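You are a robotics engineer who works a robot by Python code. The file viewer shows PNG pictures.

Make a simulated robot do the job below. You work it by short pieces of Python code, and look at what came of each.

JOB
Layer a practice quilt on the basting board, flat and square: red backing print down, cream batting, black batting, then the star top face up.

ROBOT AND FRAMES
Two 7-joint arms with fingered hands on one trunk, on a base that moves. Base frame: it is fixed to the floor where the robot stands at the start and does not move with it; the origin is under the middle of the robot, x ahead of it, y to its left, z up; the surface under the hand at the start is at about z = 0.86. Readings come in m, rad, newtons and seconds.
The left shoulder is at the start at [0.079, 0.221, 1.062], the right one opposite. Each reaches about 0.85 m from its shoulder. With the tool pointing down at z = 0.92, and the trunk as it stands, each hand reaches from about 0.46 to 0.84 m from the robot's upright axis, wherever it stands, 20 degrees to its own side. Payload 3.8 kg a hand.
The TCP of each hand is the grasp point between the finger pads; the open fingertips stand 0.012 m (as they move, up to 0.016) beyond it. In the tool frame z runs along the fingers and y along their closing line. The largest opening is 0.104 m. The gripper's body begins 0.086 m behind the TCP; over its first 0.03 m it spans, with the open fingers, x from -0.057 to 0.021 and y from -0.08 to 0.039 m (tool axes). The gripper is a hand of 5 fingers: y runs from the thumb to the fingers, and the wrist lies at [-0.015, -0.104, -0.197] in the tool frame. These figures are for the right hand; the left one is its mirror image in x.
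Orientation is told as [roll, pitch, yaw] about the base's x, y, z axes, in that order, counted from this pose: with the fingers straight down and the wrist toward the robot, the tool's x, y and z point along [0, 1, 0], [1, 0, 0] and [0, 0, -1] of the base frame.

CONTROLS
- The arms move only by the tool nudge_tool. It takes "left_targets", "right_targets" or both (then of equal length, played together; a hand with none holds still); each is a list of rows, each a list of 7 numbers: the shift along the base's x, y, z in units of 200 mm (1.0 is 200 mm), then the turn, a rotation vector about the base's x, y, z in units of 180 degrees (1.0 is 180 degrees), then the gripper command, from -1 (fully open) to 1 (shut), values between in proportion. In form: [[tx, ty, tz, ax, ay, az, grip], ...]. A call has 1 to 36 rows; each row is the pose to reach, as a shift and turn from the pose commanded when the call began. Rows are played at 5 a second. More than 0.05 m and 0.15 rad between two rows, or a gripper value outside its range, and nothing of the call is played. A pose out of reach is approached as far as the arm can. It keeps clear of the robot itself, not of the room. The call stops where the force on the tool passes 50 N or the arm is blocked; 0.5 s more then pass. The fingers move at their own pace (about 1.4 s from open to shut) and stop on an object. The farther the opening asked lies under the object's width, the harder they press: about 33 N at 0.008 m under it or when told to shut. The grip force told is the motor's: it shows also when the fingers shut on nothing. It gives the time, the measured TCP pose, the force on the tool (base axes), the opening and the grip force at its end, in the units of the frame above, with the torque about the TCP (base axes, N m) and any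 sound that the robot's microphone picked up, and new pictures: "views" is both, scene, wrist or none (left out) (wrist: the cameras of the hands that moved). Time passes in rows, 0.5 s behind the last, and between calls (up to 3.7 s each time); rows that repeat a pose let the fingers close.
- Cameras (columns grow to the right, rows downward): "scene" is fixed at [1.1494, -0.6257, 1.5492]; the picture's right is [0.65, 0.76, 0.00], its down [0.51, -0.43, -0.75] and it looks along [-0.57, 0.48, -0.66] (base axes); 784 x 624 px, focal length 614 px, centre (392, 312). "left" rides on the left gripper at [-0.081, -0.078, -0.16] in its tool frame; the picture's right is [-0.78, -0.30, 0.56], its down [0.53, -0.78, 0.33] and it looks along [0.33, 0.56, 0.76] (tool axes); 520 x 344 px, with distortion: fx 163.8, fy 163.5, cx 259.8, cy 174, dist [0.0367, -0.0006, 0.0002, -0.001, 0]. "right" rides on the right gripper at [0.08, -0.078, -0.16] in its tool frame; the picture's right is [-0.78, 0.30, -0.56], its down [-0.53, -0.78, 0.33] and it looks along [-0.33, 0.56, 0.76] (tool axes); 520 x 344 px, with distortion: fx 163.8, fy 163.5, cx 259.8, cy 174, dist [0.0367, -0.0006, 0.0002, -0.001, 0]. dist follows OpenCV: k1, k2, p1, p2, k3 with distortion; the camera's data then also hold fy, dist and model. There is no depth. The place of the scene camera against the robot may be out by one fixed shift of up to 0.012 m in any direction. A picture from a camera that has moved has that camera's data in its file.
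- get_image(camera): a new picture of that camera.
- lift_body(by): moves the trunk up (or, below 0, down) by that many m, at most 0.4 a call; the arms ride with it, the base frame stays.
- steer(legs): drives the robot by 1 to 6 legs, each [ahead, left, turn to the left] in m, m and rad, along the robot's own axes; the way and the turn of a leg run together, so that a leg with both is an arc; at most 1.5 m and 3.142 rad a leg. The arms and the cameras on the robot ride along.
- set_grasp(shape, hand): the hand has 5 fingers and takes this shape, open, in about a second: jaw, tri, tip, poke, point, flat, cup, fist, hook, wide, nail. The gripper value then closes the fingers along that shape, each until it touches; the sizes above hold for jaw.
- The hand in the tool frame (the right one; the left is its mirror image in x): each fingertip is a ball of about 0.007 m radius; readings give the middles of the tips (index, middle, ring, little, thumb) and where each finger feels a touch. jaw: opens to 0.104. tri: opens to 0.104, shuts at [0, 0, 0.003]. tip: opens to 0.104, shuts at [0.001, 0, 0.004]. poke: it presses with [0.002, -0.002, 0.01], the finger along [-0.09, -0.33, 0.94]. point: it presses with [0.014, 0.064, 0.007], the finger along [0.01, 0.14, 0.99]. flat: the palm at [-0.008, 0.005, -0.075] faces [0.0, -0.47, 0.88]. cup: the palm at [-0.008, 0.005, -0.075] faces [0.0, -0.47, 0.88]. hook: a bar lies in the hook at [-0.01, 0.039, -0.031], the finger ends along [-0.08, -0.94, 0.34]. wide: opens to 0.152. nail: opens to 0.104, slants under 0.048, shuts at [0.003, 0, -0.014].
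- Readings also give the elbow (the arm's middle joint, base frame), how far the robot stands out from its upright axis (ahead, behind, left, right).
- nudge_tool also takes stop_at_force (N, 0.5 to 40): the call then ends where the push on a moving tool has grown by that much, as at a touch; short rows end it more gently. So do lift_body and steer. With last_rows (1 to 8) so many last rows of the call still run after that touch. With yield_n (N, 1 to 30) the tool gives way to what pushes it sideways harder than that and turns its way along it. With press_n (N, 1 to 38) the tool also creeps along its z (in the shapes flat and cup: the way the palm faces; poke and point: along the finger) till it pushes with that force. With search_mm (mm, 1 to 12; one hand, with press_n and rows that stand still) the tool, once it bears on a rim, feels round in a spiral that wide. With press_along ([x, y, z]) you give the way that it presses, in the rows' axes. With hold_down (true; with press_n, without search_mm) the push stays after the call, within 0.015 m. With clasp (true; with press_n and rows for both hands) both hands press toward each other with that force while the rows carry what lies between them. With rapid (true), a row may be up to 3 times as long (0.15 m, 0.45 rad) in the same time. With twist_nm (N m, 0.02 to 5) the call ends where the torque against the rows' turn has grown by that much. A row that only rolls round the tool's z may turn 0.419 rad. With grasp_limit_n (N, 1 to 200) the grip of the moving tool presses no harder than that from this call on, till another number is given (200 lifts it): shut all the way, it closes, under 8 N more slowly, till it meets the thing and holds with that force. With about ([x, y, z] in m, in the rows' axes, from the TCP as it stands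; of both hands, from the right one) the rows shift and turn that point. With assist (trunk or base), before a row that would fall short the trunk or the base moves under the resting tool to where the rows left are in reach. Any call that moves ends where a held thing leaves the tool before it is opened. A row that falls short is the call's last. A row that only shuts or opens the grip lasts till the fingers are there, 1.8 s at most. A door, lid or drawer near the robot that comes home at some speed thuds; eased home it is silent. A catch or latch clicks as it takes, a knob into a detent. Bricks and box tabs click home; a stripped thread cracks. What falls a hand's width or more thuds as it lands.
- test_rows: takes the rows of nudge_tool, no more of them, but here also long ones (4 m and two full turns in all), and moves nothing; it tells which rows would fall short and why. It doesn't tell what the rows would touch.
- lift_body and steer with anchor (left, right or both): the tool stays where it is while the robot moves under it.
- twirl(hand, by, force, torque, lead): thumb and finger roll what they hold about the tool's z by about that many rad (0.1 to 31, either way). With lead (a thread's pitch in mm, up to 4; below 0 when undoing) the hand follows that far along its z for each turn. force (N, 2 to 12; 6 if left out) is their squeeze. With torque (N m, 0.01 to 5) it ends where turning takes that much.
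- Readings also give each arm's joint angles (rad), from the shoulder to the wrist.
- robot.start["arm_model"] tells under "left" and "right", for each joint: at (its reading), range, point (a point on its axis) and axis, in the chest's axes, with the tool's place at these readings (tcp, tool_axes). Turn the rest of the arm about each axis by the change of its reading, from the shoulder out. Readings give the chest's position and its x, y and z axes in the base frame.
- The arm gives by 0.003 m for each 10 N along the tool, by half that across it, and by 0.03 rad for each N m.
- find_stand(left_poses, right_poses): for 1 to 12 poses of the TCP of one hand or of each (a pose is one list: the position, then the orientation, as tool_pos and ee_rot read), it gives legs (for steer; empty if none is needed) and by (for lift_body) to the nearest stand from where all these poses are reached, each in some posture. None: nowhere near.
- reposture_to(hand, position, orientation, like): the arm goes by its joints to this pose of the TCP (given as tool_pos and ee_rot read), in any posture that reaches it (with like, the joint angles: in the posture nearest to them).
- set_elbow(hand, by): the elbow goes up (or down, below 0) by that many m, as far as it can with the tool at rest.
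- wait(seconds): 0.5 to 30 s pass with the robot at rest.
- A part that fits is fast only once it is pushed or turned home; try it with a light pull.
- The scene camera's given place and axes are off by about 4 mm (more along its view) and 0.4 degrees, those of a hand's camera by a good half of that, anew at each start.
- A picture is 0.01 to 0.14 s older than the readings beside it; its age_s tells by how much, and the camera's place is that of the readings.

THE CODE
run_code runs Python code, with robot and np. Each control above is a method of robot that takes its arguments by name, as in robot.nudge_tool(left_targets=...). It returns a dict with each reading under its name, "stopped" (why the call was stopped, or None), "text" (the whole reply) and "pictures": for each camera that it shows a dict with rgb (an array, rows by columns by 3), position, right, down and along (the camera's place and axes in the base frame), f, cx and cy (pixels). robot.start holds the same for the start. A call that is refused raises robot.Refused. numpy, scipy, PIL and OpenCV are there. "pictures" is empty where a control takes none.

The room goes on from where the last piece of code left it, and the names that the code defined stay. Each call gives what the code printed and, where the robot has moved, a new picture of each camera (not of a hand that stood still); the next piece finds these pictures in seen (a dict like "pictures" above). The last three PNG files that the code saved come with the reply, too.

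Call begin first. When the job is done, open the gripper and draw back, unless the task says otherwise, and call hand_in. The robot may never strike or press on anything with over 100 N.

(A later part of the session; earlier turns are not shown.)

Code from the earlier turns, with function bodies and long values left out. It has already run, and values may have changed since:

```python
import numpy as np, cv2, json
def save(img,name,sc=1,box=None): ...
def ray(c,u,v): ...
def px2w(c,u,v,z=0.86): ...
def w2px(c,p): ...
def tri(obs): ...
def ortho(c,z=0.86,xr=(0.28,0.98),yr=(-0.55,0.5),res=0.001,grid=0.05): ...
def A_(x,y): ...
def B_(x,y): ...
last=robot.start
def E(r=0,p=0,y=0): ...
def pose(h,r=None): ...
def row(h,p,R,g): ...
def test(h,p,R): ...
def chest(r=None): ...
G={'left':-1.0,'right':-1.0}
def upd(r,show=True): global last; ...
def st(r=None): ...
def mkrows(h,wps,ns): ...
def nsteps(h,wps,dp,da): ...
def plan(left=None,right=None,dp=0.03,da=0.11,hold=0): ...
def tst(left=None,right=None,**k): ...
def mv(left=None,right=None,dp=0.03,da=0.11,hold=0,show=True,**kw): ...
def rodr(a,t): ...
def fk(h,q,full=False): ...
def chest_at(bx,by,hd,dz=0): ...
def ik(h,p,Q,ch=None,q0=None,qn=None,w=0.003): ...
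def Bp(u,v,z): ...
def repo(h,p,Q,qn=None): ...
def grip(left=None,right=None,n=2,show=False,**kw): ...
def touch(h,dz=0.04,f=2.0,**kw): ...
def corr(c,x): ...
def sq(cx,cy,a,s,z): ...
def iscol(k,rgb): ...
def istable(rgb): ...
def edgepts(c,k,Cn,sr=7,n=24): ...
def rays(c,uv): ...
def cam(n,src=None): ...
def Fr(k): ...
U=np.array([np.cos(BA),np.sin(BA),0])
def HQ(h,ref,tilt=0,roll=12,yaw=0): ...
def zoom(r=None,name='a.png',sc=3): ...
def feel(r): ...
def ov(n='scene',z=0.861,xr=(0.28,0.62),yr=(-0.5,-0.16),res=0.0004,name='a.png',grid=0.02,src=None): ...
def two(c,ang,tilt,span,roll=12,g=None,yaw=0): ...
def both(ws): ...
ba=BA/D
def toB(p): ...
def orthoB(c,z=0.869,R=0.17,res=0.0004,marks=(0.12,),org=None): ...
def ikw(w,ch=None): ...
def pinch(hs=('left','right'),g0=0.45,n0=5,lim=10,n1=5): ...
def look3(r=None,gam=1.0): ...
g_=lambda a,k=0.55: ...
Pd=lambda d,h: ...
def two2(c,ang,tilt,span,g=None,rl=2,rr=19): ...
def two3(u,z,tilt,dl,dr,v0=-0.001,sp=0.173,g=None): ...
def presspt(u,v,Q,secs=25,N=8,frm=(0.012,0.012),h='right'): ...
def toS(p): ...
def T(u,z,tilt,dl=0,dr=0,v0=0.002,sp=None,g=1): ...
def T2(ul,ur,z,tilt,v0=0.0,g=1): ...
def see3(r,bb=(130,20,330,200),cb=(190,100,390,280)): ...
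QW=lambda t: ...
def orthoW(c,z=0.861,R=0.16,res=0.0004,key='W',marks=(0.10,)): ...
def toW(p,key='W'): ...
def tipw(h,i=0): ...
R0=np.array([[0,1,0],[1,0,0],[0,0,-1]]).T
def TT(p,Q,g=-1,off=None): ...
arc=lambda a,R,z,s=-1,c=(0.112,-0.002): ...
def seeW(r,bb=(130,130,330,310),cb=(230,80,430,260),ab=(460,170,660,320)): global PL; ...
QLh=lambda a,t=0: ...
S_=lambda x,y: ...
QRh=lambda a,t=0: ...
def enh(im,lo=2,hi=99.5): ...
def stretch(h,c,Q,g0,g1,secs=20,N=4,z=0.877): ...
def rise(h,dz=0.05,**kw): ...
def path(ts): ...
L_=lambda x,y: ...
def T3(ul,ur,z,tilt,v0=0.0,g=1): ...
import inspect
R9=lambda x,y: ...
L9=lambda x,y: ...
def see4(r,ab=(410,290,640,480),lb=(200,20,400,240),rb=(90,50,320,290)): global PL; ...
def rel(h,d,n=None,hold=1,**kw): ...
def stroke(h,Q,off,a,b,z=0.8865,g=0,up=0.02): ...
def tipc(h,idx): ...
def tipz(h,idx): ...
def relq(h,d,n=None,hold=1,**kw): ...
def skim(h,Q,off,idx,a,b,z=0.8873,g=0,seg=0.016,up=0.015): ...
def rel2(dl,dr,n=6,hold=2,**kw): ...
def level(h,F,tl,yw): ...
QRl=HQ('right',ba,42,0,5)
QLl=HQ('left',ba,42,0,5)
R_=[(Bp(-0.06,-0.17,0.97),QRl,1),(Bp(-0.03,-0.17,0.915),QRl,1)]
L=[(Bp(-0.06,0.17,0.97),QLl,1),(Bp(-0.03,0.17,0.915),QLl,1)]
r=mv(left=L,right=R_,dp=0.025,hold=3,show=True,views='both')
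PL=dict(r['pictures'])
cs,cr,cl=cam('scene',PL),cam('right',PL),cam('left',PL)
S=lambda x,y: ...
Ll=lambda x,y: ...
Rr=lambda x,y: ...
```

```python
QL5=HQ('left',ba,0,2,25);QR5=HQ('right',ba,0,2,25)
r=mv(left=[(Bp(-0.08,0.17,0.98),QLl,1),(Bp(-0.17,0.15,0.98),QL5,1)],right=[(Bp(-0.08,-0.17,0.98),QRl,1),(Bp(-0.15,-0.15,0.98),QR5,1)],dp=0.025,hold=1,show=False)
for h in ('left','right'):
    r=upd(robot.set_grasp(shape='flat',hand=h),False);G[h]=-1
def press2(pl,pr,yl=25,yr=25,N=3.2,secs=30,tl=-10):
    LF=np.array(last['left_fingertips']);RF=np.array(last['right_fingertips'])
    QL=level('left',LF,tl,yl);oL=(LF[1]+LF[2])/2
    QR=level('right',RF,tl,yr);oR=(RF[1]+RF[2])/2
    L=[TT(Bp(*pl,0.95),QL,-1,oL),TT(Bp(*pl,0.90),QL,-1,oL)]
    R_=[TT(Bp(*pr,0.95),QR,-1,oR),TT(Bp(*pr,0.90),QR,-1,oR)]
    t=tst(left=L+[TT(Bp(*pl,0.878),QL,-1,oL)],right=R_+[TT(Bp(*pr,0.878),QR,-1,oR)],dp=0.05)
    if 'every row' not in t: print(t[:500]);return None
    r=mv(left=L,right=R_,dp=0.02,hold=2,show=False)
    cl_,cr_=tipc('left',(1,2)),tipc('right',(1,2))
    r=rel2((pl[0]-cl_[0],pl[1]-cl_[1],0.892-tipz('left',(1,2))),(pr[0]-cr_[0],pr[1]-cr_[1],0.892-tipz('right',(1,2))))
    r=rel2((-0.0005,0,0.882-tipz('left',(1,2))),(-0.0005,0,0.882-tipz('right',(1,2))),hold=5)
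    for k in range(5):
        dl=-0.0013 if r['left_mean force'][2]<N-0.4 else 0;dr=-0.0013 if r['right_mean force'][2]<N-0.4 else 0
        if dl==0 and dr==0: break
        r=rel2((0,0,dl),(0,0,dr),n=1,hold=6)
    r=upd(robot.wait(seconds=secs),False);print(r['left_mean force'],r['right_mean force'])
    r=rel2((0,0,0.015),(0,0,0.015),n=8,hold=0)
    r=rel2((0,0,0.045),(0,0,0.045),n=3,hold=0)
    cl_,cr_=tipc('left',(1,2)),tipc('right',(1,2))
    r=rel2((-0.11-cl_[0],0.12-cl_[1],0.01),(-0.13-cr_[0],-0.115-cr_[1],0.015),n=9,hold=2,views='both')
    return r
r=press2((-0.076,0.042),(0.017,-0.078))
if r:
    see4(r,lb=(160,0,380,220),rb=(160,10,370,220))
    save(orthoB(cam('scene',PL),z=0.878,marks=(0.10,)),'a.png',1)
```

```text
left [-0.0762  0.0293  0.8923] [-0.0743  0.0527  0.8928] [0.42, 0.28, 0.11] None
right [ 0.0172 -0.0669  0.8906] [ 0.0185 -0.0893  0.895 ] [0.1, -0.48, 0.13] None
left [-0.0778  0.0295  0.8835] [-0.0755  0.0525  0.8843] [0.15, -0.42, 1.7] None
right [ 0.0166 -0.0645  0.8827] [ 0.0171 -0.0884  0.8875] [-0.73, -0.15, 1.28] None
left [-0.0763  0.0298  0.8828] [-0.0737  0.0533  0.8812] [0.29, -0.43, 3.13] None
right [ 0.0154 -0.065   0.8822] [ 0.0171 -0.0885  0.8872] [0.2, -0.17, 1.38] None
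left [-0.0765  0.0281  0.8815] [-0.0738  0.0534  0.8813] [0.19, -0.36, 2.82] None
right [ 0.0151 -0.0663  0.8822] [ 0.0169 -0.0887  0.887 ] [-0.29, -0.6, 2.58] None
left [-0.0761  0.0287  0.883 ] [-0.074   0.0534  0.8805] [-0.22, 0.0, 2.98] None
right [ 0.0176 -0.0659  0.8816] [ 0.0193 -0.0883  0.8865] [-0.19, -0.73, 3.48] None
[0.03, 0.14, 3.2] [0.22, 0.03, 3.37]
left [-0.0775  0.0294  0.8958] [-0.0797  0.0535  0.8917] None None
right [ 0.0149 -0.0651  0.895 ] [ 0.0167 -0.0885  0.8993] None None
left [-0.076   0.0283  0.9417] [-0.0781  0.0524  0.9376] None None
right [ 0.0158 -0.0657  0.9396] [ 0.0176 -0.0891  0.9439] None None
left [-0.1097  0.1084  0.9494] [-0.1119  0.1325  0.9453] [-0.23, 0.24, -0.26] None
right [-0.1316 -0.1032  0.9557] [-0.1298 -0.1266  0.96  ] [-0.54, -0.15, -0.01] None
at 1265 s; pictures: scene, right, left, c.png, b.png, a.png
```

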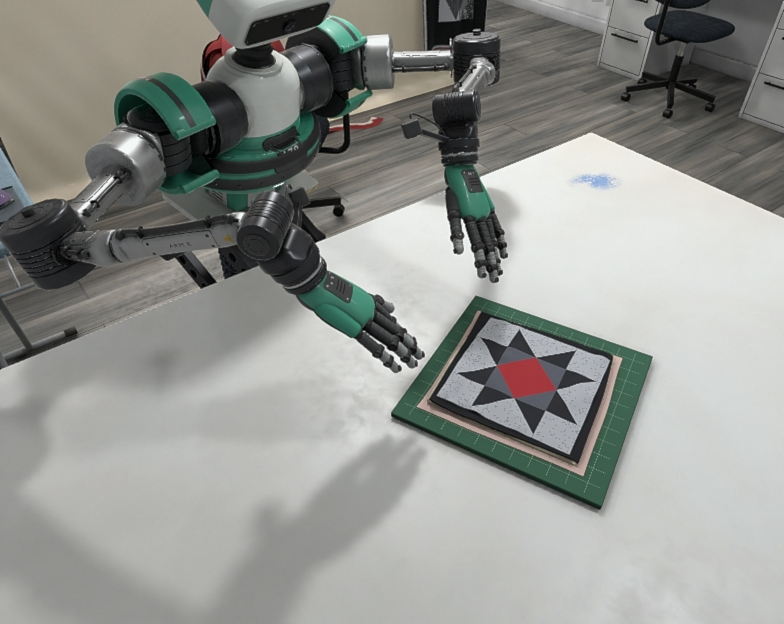

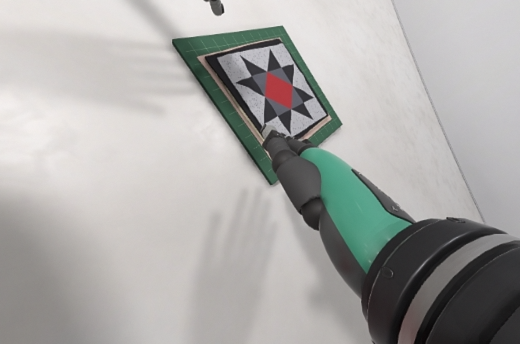

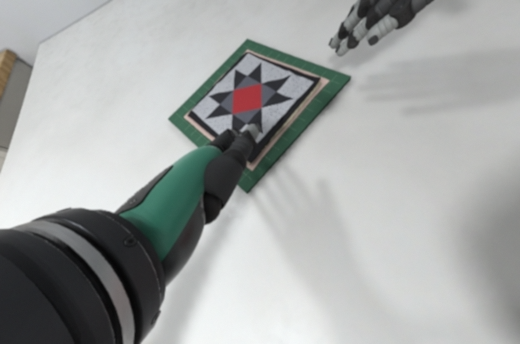

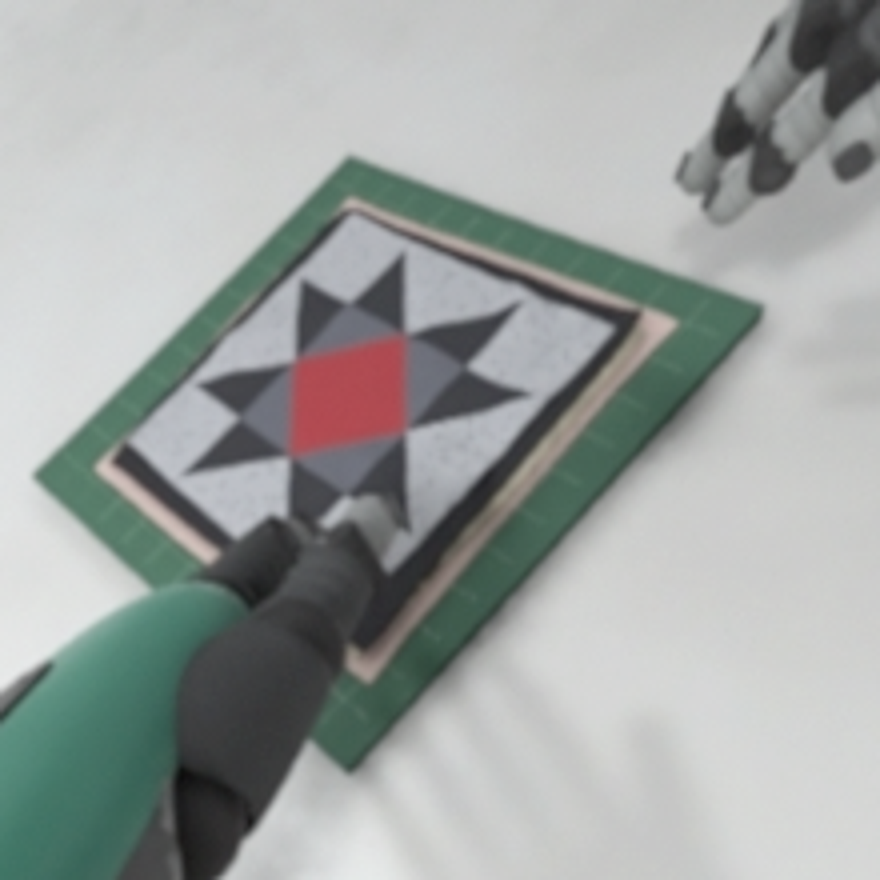

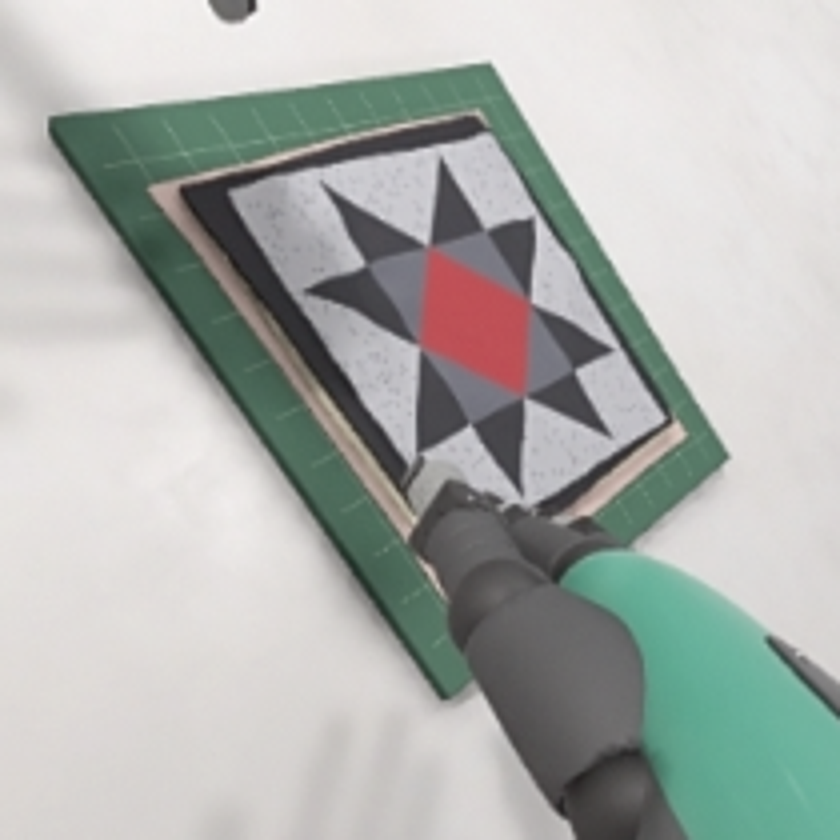

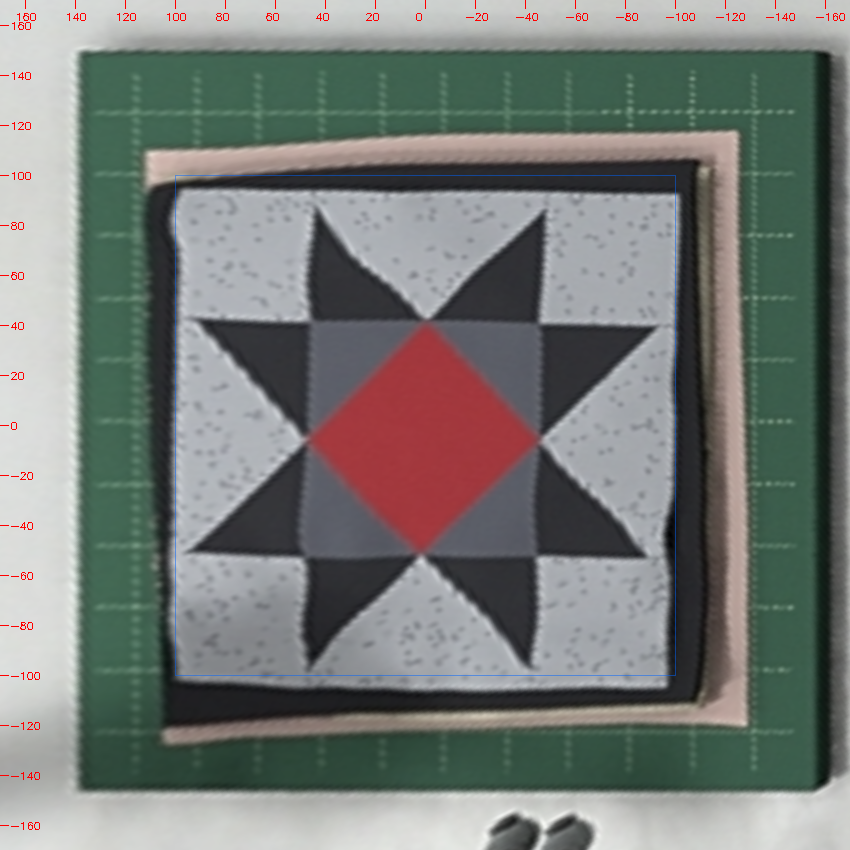

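```python
src=inspect.getsource(press2).replace("def press2(pl,pr,","def press3(pl,pr,sh=None,").replace("    r=upd(robot.wait(seconds=secs),False)","    if sh: r=rel2(sh[0],sh[1],n=8,hold=3)\n    r=upd(robot.wait(seconds=secs),False)")
exec(src)
r=press3((0.075,0.079),(0.074,-0.002),sh=((0.005,0,0),(0.004,0,0)),yl=25,yr=35,tl=-4)
if r:
    see4(r,lb=(160,0,380,220),rb=(160,10,370,220))
    save(orthoB(cam('scene',PL),z=0.878,marks=(0.10,)),'a.png',1)
```

```text
right hand would fall short: row 5, 6, 7 (row 5: the arm is stretched; short by 0.011 m and 0.017 rad; the last pose is in reach with the trunk moved by -0.05 m; with assist the robot looks for a place from which the rows are in reach)
at 1265 s; pictures: scene
```

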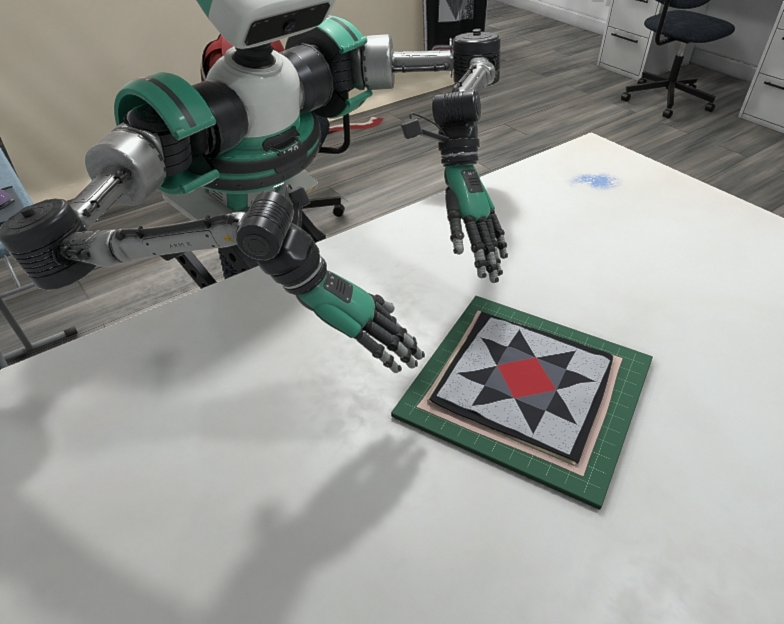

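```python
r=press3((0.076,0.016),(-0.040,-0.080),sh=((0.002,0,0),(0.002,0,0)),yl=35,yr=28,tl=-3)
if r:
    see4(r,lb=(160,0,380,220),rb=(160,10,370,220))
    save(orthoB(cam('scene',PL),z=0.878,marks=(0.10,)),'a.png',1)
```

```text
left [0.0747 0.005  0.8926] [0.0777 0.0293 0.8925] [0.15, 0.0, 0.14] None
right [-0.0413 -0.0702  0.8915] [-0.0389 -0.0939  0.8914] [-0.03, -0.02, 0.09] None
left [0.0745 0.0031 0.8844] [0.077  0.0264 0.8857] [0.03, -0.1, 1.02] None
right [-0.042  -0.0677  0.8835] [-0.0397 -0.0924  0.8844] [-0.17, -0.82, 1.81] None
left [0.075  0.0041 0.8835] [0.0786 0.0282 0.8856] [-0.38, 0.07, 1.36] None
right [-0.0405 -0.0683  0.883 ] [-0.0381 -0.0923  0.8826] [-0.21, -0.5, 2.18] None
left [0.073  0.0065 0.8829] [0.0808 0.0278 0.8871] [-0.08, -0.07, 2.13] None
right [-0.0419 -0.0694  0.8839] [-0.0383 -0.0929  0.8823] [-0.16, -0.12, 2.94] None
left [0.0783 0.005  0.8829] [0.0848 0.0266 0.888 ] [-1.1, 0.29, 3.36] None
right [-0.042  -0.0693  0.8838] [-0.0385 -0.0928  0.8822] [0.55, -0.04, 3.18] None
left [0.0745 0.0045 0.8824] [0.0823 0.0268 0.8869] [-0.82, -0.18, 3.54] None
right [-0.0419 -0.0706  0.8833] [-0.0391 -0.0929  0.8819] [-0.41, 0.29, 3.58] None
[-0.21, -0.08, 3.27] [-0.04, 0.0, 3.68]
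left [0.0758 0.0049 0.8941] [0.0841 0.0263 0.9012] None None
right [-0.0412 -0.0691  0.8948] [-0.0389 -0.0928  0.8938] None None
left [0.075  0.0064 0.9392] [0.0833 0.0278 0.9463] None None
right [-0.0404 -0.0698  0.9402] [-0.0378 -0.094   0.941 ] None None
left [-0.1126  0.1065  0.9486] [-0.1043  0.1279  0.9557] [-0.42, -0.07, -0.11] None
right [-0.1312 -0.1017  0.9522] [-0.1287 -0.1259  0.9531] [-0.06, -0.11, 0.02] None
at 1317 s; pictures: scene, right, left, c.png, b.png, a.png
```

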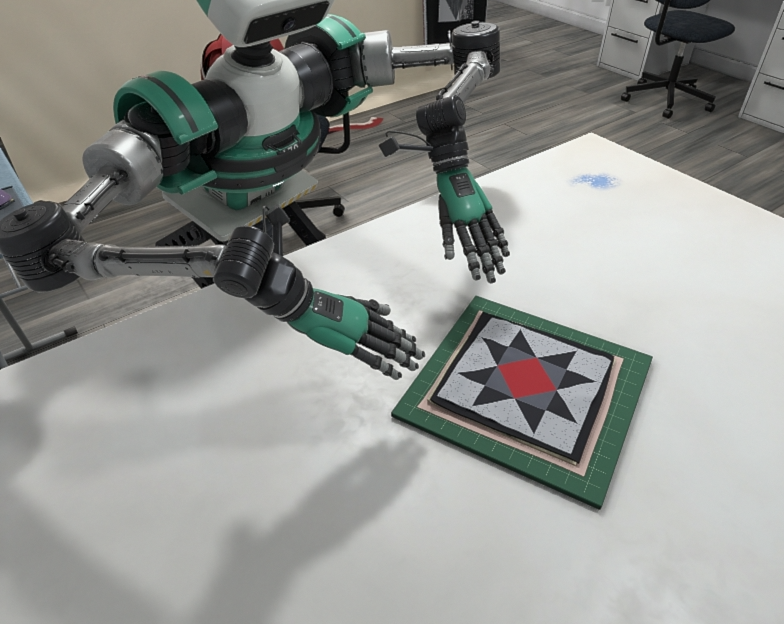

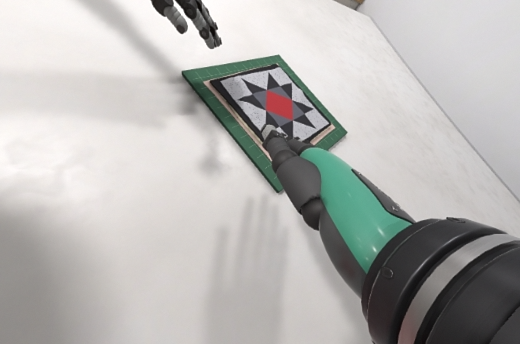

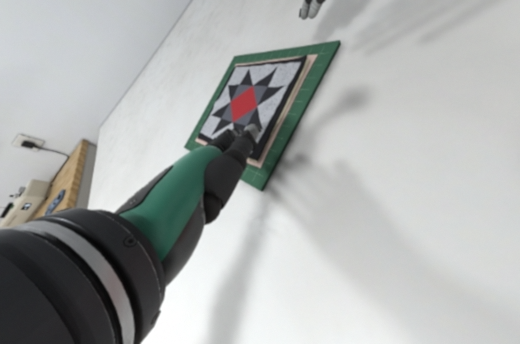

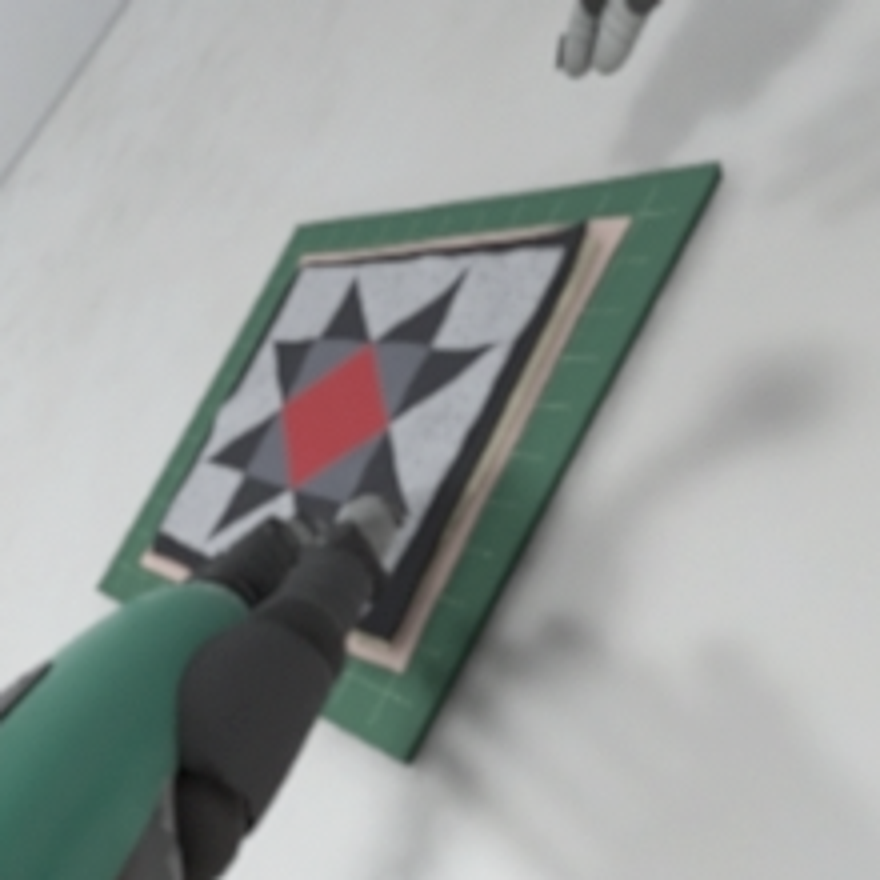

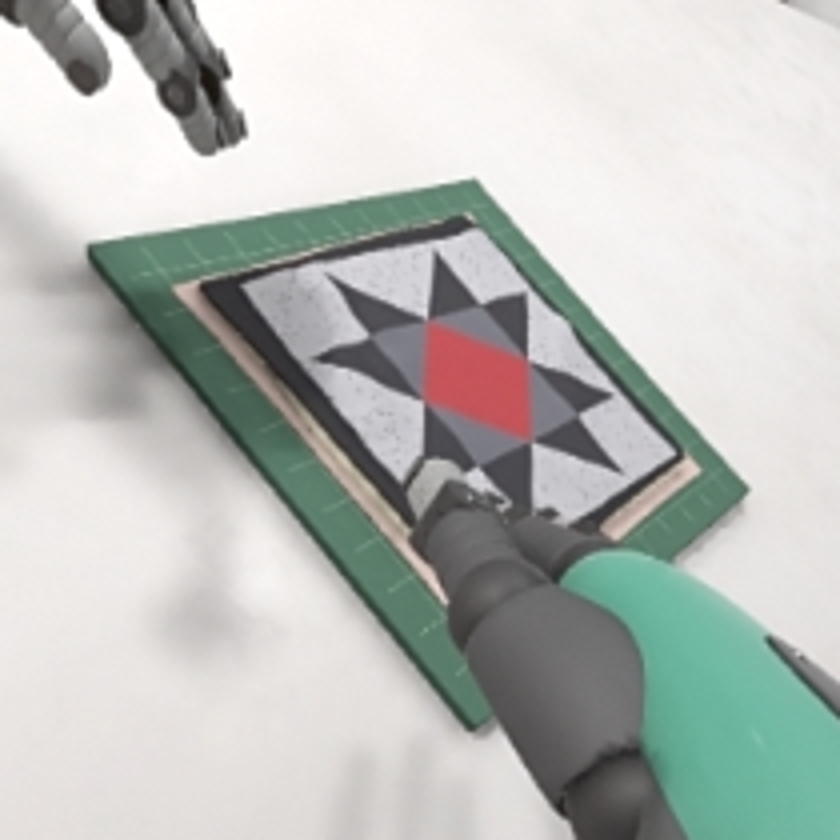

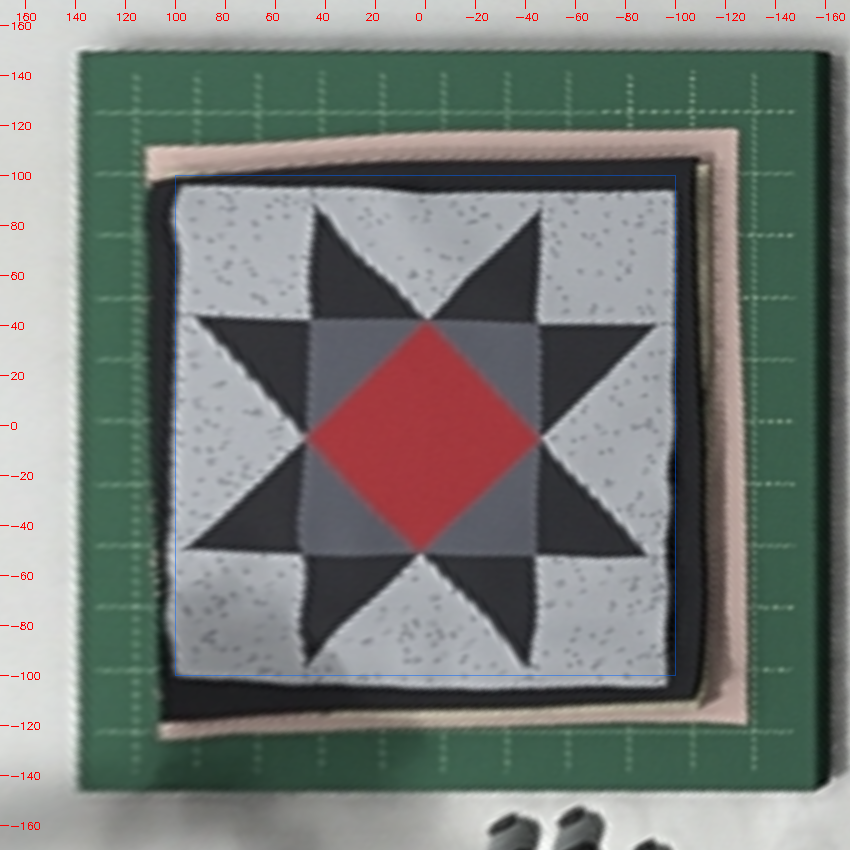

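```python
cs,cr,cl=cam('scene',PL),cam('right',PL),cam('left',PL)
p,e=tri([(cr,160+570/4-0.5,10+319/4-0.5),(cl,160+218/4-0.5,408/4-0.5)]);print(toB(p),e)
for uu in (0.088,0.094):
    for c,x,y in ((cr,160+570/4-0.5,10+319/4-0.5),(cl,160+218/4-0.5,408/4-0.5)):
        d=ray(c,x,y);o=c['position'];t=(uu-toB(o)[0])/(d@U);print(uu,np.round(toB(o+t*d),4))
save(g_(PL['scene']['rgb'],0.8),'a.png',8,(530,335,640,475))
save(g_(PL['right']['rgb'],0.8),'b.png',12,(265,60,340,135))
save(g_(PL['left']['rgb'],0.8),'c.png',12,(185,60,260,145))
```

```text
[0.0941 0.009  0.8848] [np.float64(0.0005191418956085666), np.float64(0.0005191418956085466)]
0.088 [0.088  0.007  0.8877]
0.088 [0.088  0.0111 0.8886]
0.094 [0.094  0.009  0.8842]
0.094 [0.094  0.0092 0.8854]
at 1317 s; pictures: a.png, b.png, c.png
```

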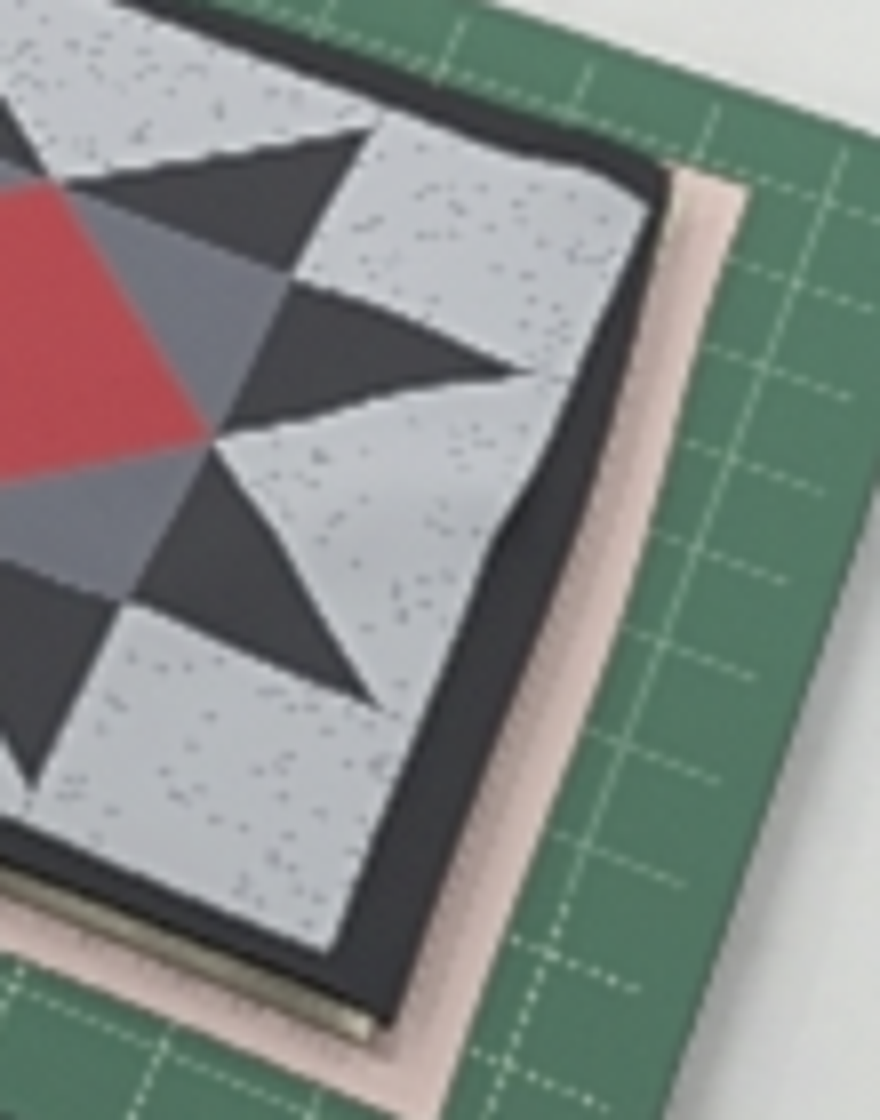

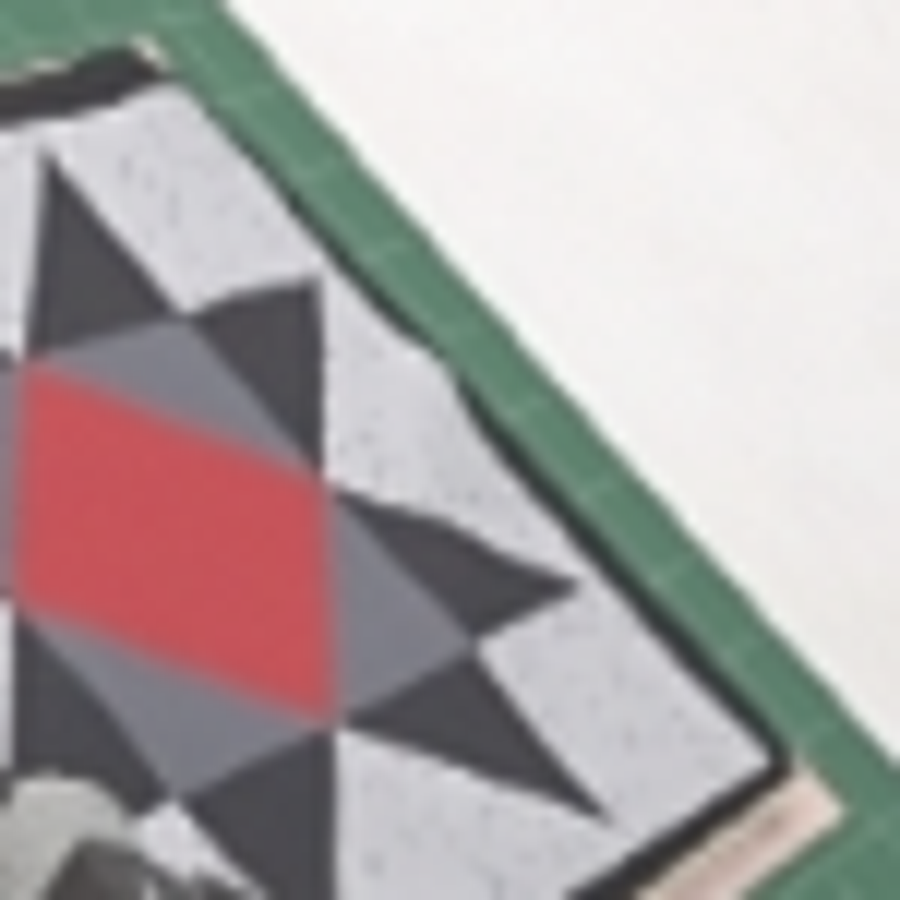

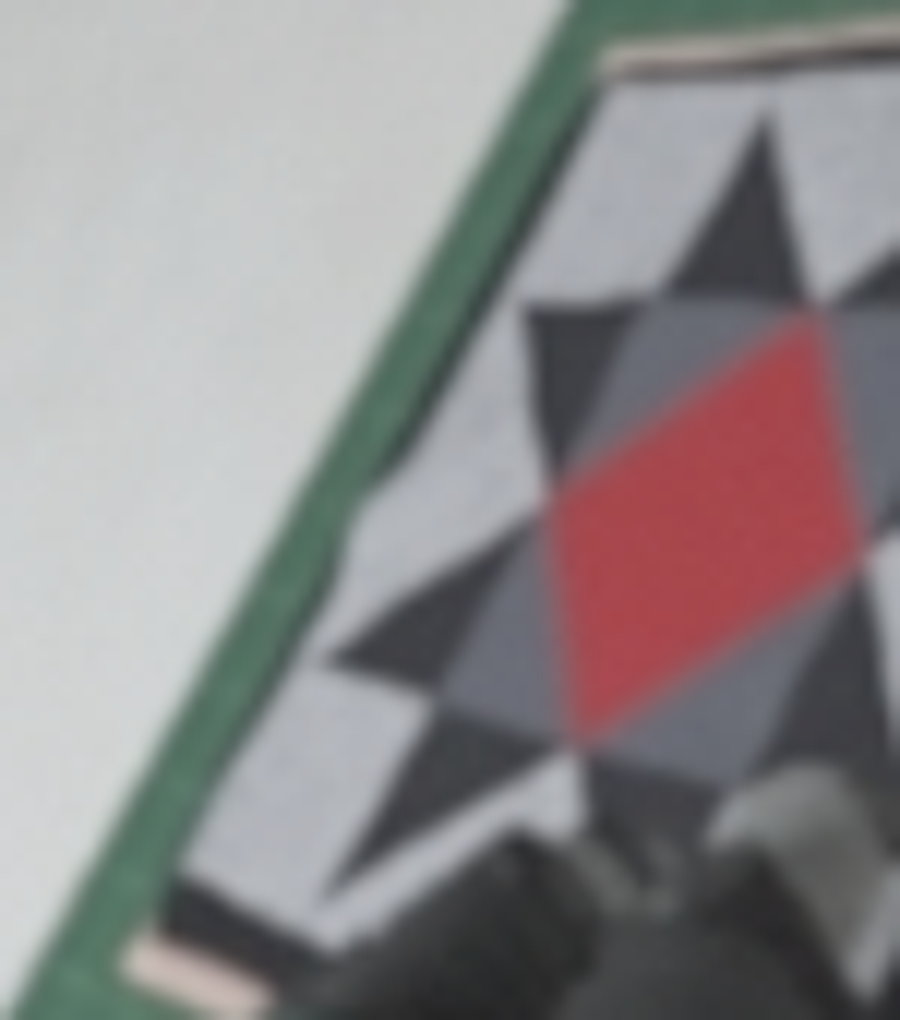

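```python
def press1(h,p,yw,tl=-3,N=3.0,secs=30,dr=0):
    F=np.array(last[h+'_fingertips'])
    b=min(np.arange(-12,12.1,0.5),key=lambda rl:abs(HQ(h,ba,tl,rl,yw).apply(R0@(F[1]-F[2]))[2]+0.002))
    Q=HQ(h,ba,tl,b,yw);o=F[1]
    W=[TT(Bp(*p,0.95),Q,-1,o),TT(Bp(*p,0.90),Q,-1,o)]
    t=tst(**{h:W+[TT(Bp(*p,0.878),Q,-1,o)]},dp=0.05)
    if 'every row' not in t: print(t[:400]);return None
    r=mv(**{h:W},dp=0.02,hold=2,show=False)
    c=tipc(h,(1,));r=relq(h,(p[0]-c[0],p[1]-c[1],0.894-c[2]),hold=2)
    c=tipc(h,(1,));r=relq(h,(p[0]-c[0]-0.0005,p[1]-c[1],0.882-c[2]),n=6,hold=5)
    for k in range(5):
        print(np.round(tipc(h,(1,)),4),np.round(tipc(h,(2,)),4),r[h+'_mean force'])
        if r[h+'_mean force'][2]>N-0.4: break
        r=relq(h,(0,0,-0.0013),n=1,hold=6)
    r=upd(robot.wait(seconds=secs),False);print(r[h+'_mean force'])
    r=relq(h,(0,0,0.015),n=8,hold=0);r=relq(h,(0,0,0.045),n=3,hold=0)
    return r
r=press1('left',(0.089,0.009),35)
if r:
    c=tipc('left',(1,));r=relq('left',(-0.11-c[0],0.11-c[1],0.01),n=9,hold=2,views='both')
    see4(r,lb=(160,0,380,220),rb=(160,10,370,220))
    save(orthoB(cam('scene',PL),z=0.878,marks=(0.10,)),'a.png',1)
```

```text
left hand would fall short: row 5, 6, 7 (row 5: the arm is stretched; short by 0.016 m and 0.017 rad; the last pose is in reach with the trunk moved by -0.05 m; with assist the robot looks for a place from which the rows are in reach)
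at 1317 s; pictures: scene
```

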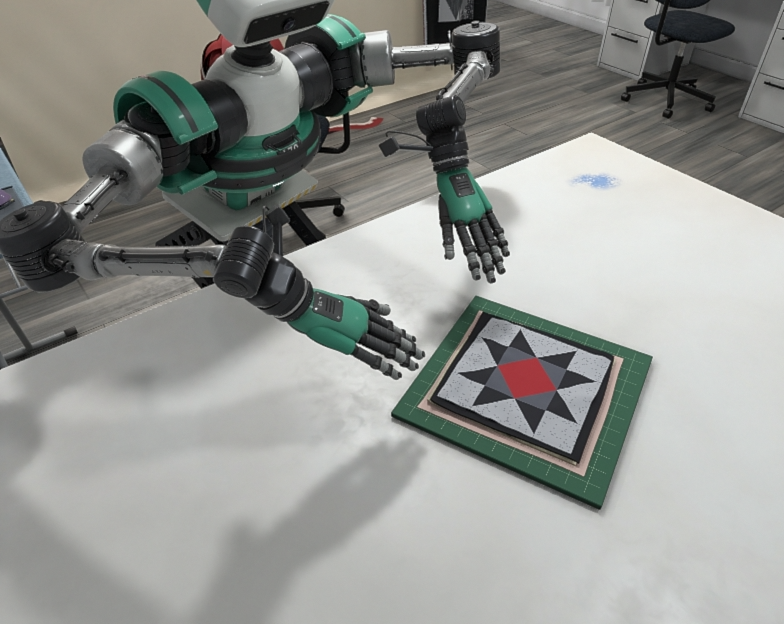

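```python
r=press1('right',(0.089,0.009),12,tl=3)
if r:
    c=tipc('right',(1,));r=relq('right',(-0.13-c[0],-0.10-c[1],0.015),n=9,hold=2,views='both')
    see4(r,lb=(160,0,380,220),rb=(160,10,370,220))
    save(orthoB(cam('scene',PL),z=0.878,marks=(0.10,)),'a.png',1)
```

```text
[0.0886 0.0091 0.8839] [ 0.0845 -0.0152  0.8849] [0.14, -0.11, 0.56]
[0.0903 0.0081 0.883 ] [ 0.0856 -0.0152  0.8842] [0.02, 0.05, 1.12]
[0.091  0.0074 0.8831] [ 0.0863 -0.0159  0.8843] [0.2, 0.05, 1.74]
[0.0896 0.0087 0.8818] [ 0.086  -0.0148  0.8831] [-0.29, -0.18, 2.73]
[-0.06, 0.07, 3.02]
at 1365 s; pictures: scene, right, c.png, b.png, a.png
```

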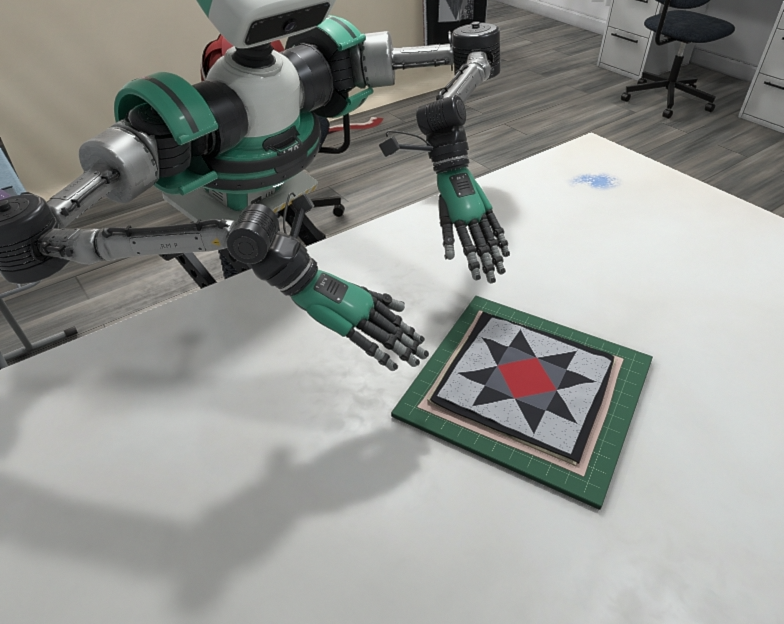

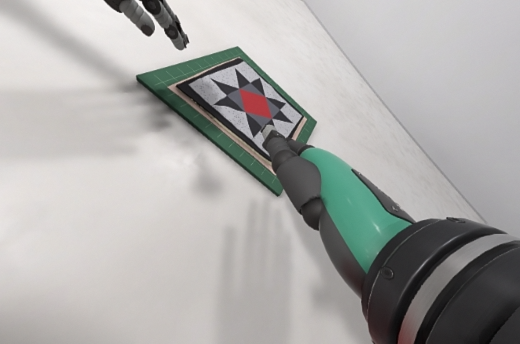

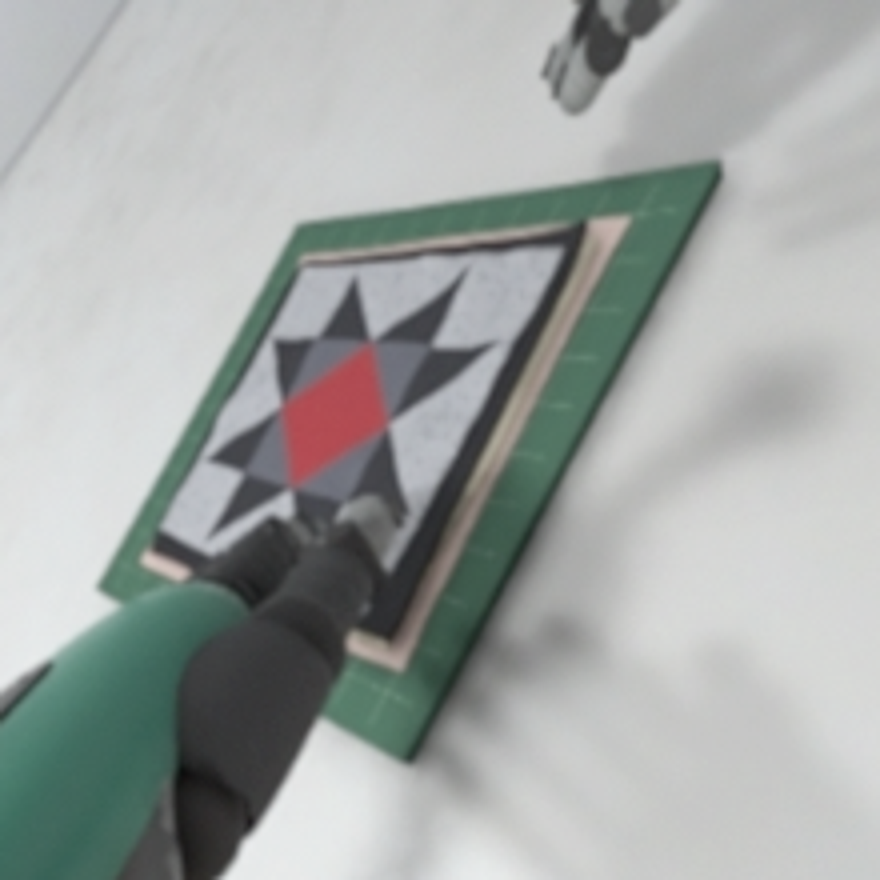

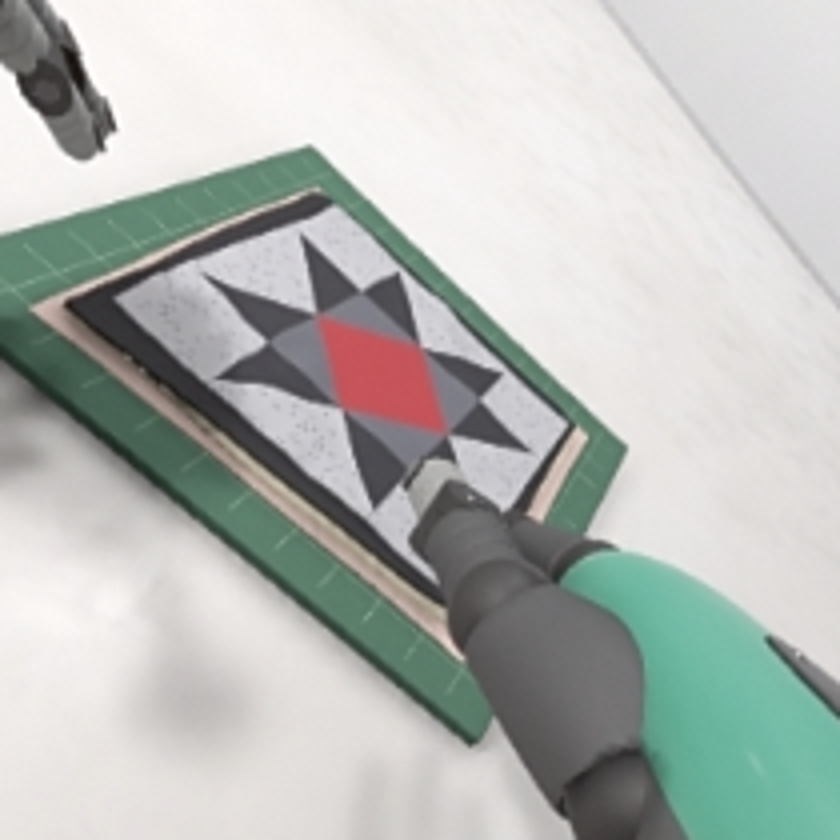

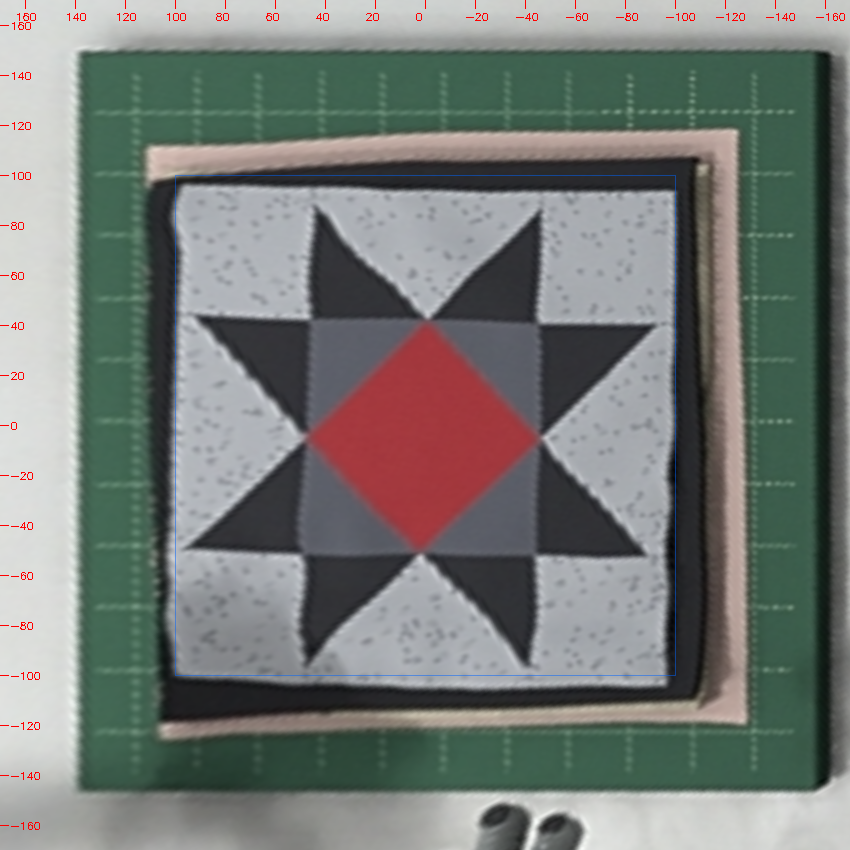

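```python
r=press1('left',(0.081,0.088),15,tl=0,N=3.5)
if r:
    c=tipc('left',(1,));r=relq('left',(-0.11-c[0],0.11-c[1],0.01),n=9,hold=2,views='both')
    see4(r,lb=(160,0,380,220),rb=(160,10,370,220))
    save(orthoB(cam('scene',PL),z=0.878,marks=(0.10,)),'a.png',1)
```

```text
[0.0823 0.089  0.8853] [0.0833 0.1139 0.887 ] [-0.23, 0.27, 0.88]
[0.0823 0.0887 0.8828] [0.0814 0.1126 0.8865] [-0.05, 0.08, 1.6]
[0.0824 0.0889 0.8806] [0.0809 0.1132 0.8829] [-0.23, 0.14, 2.66]
[0.0819 0.0897 0.8812] [0.0815 0.1132 0.8818] [-0.75, 0.18, 3.81]
[0.07, 0.28, 3.86]
at 1412 s; pictures: scene, left, c.png, b.png, a.png
```

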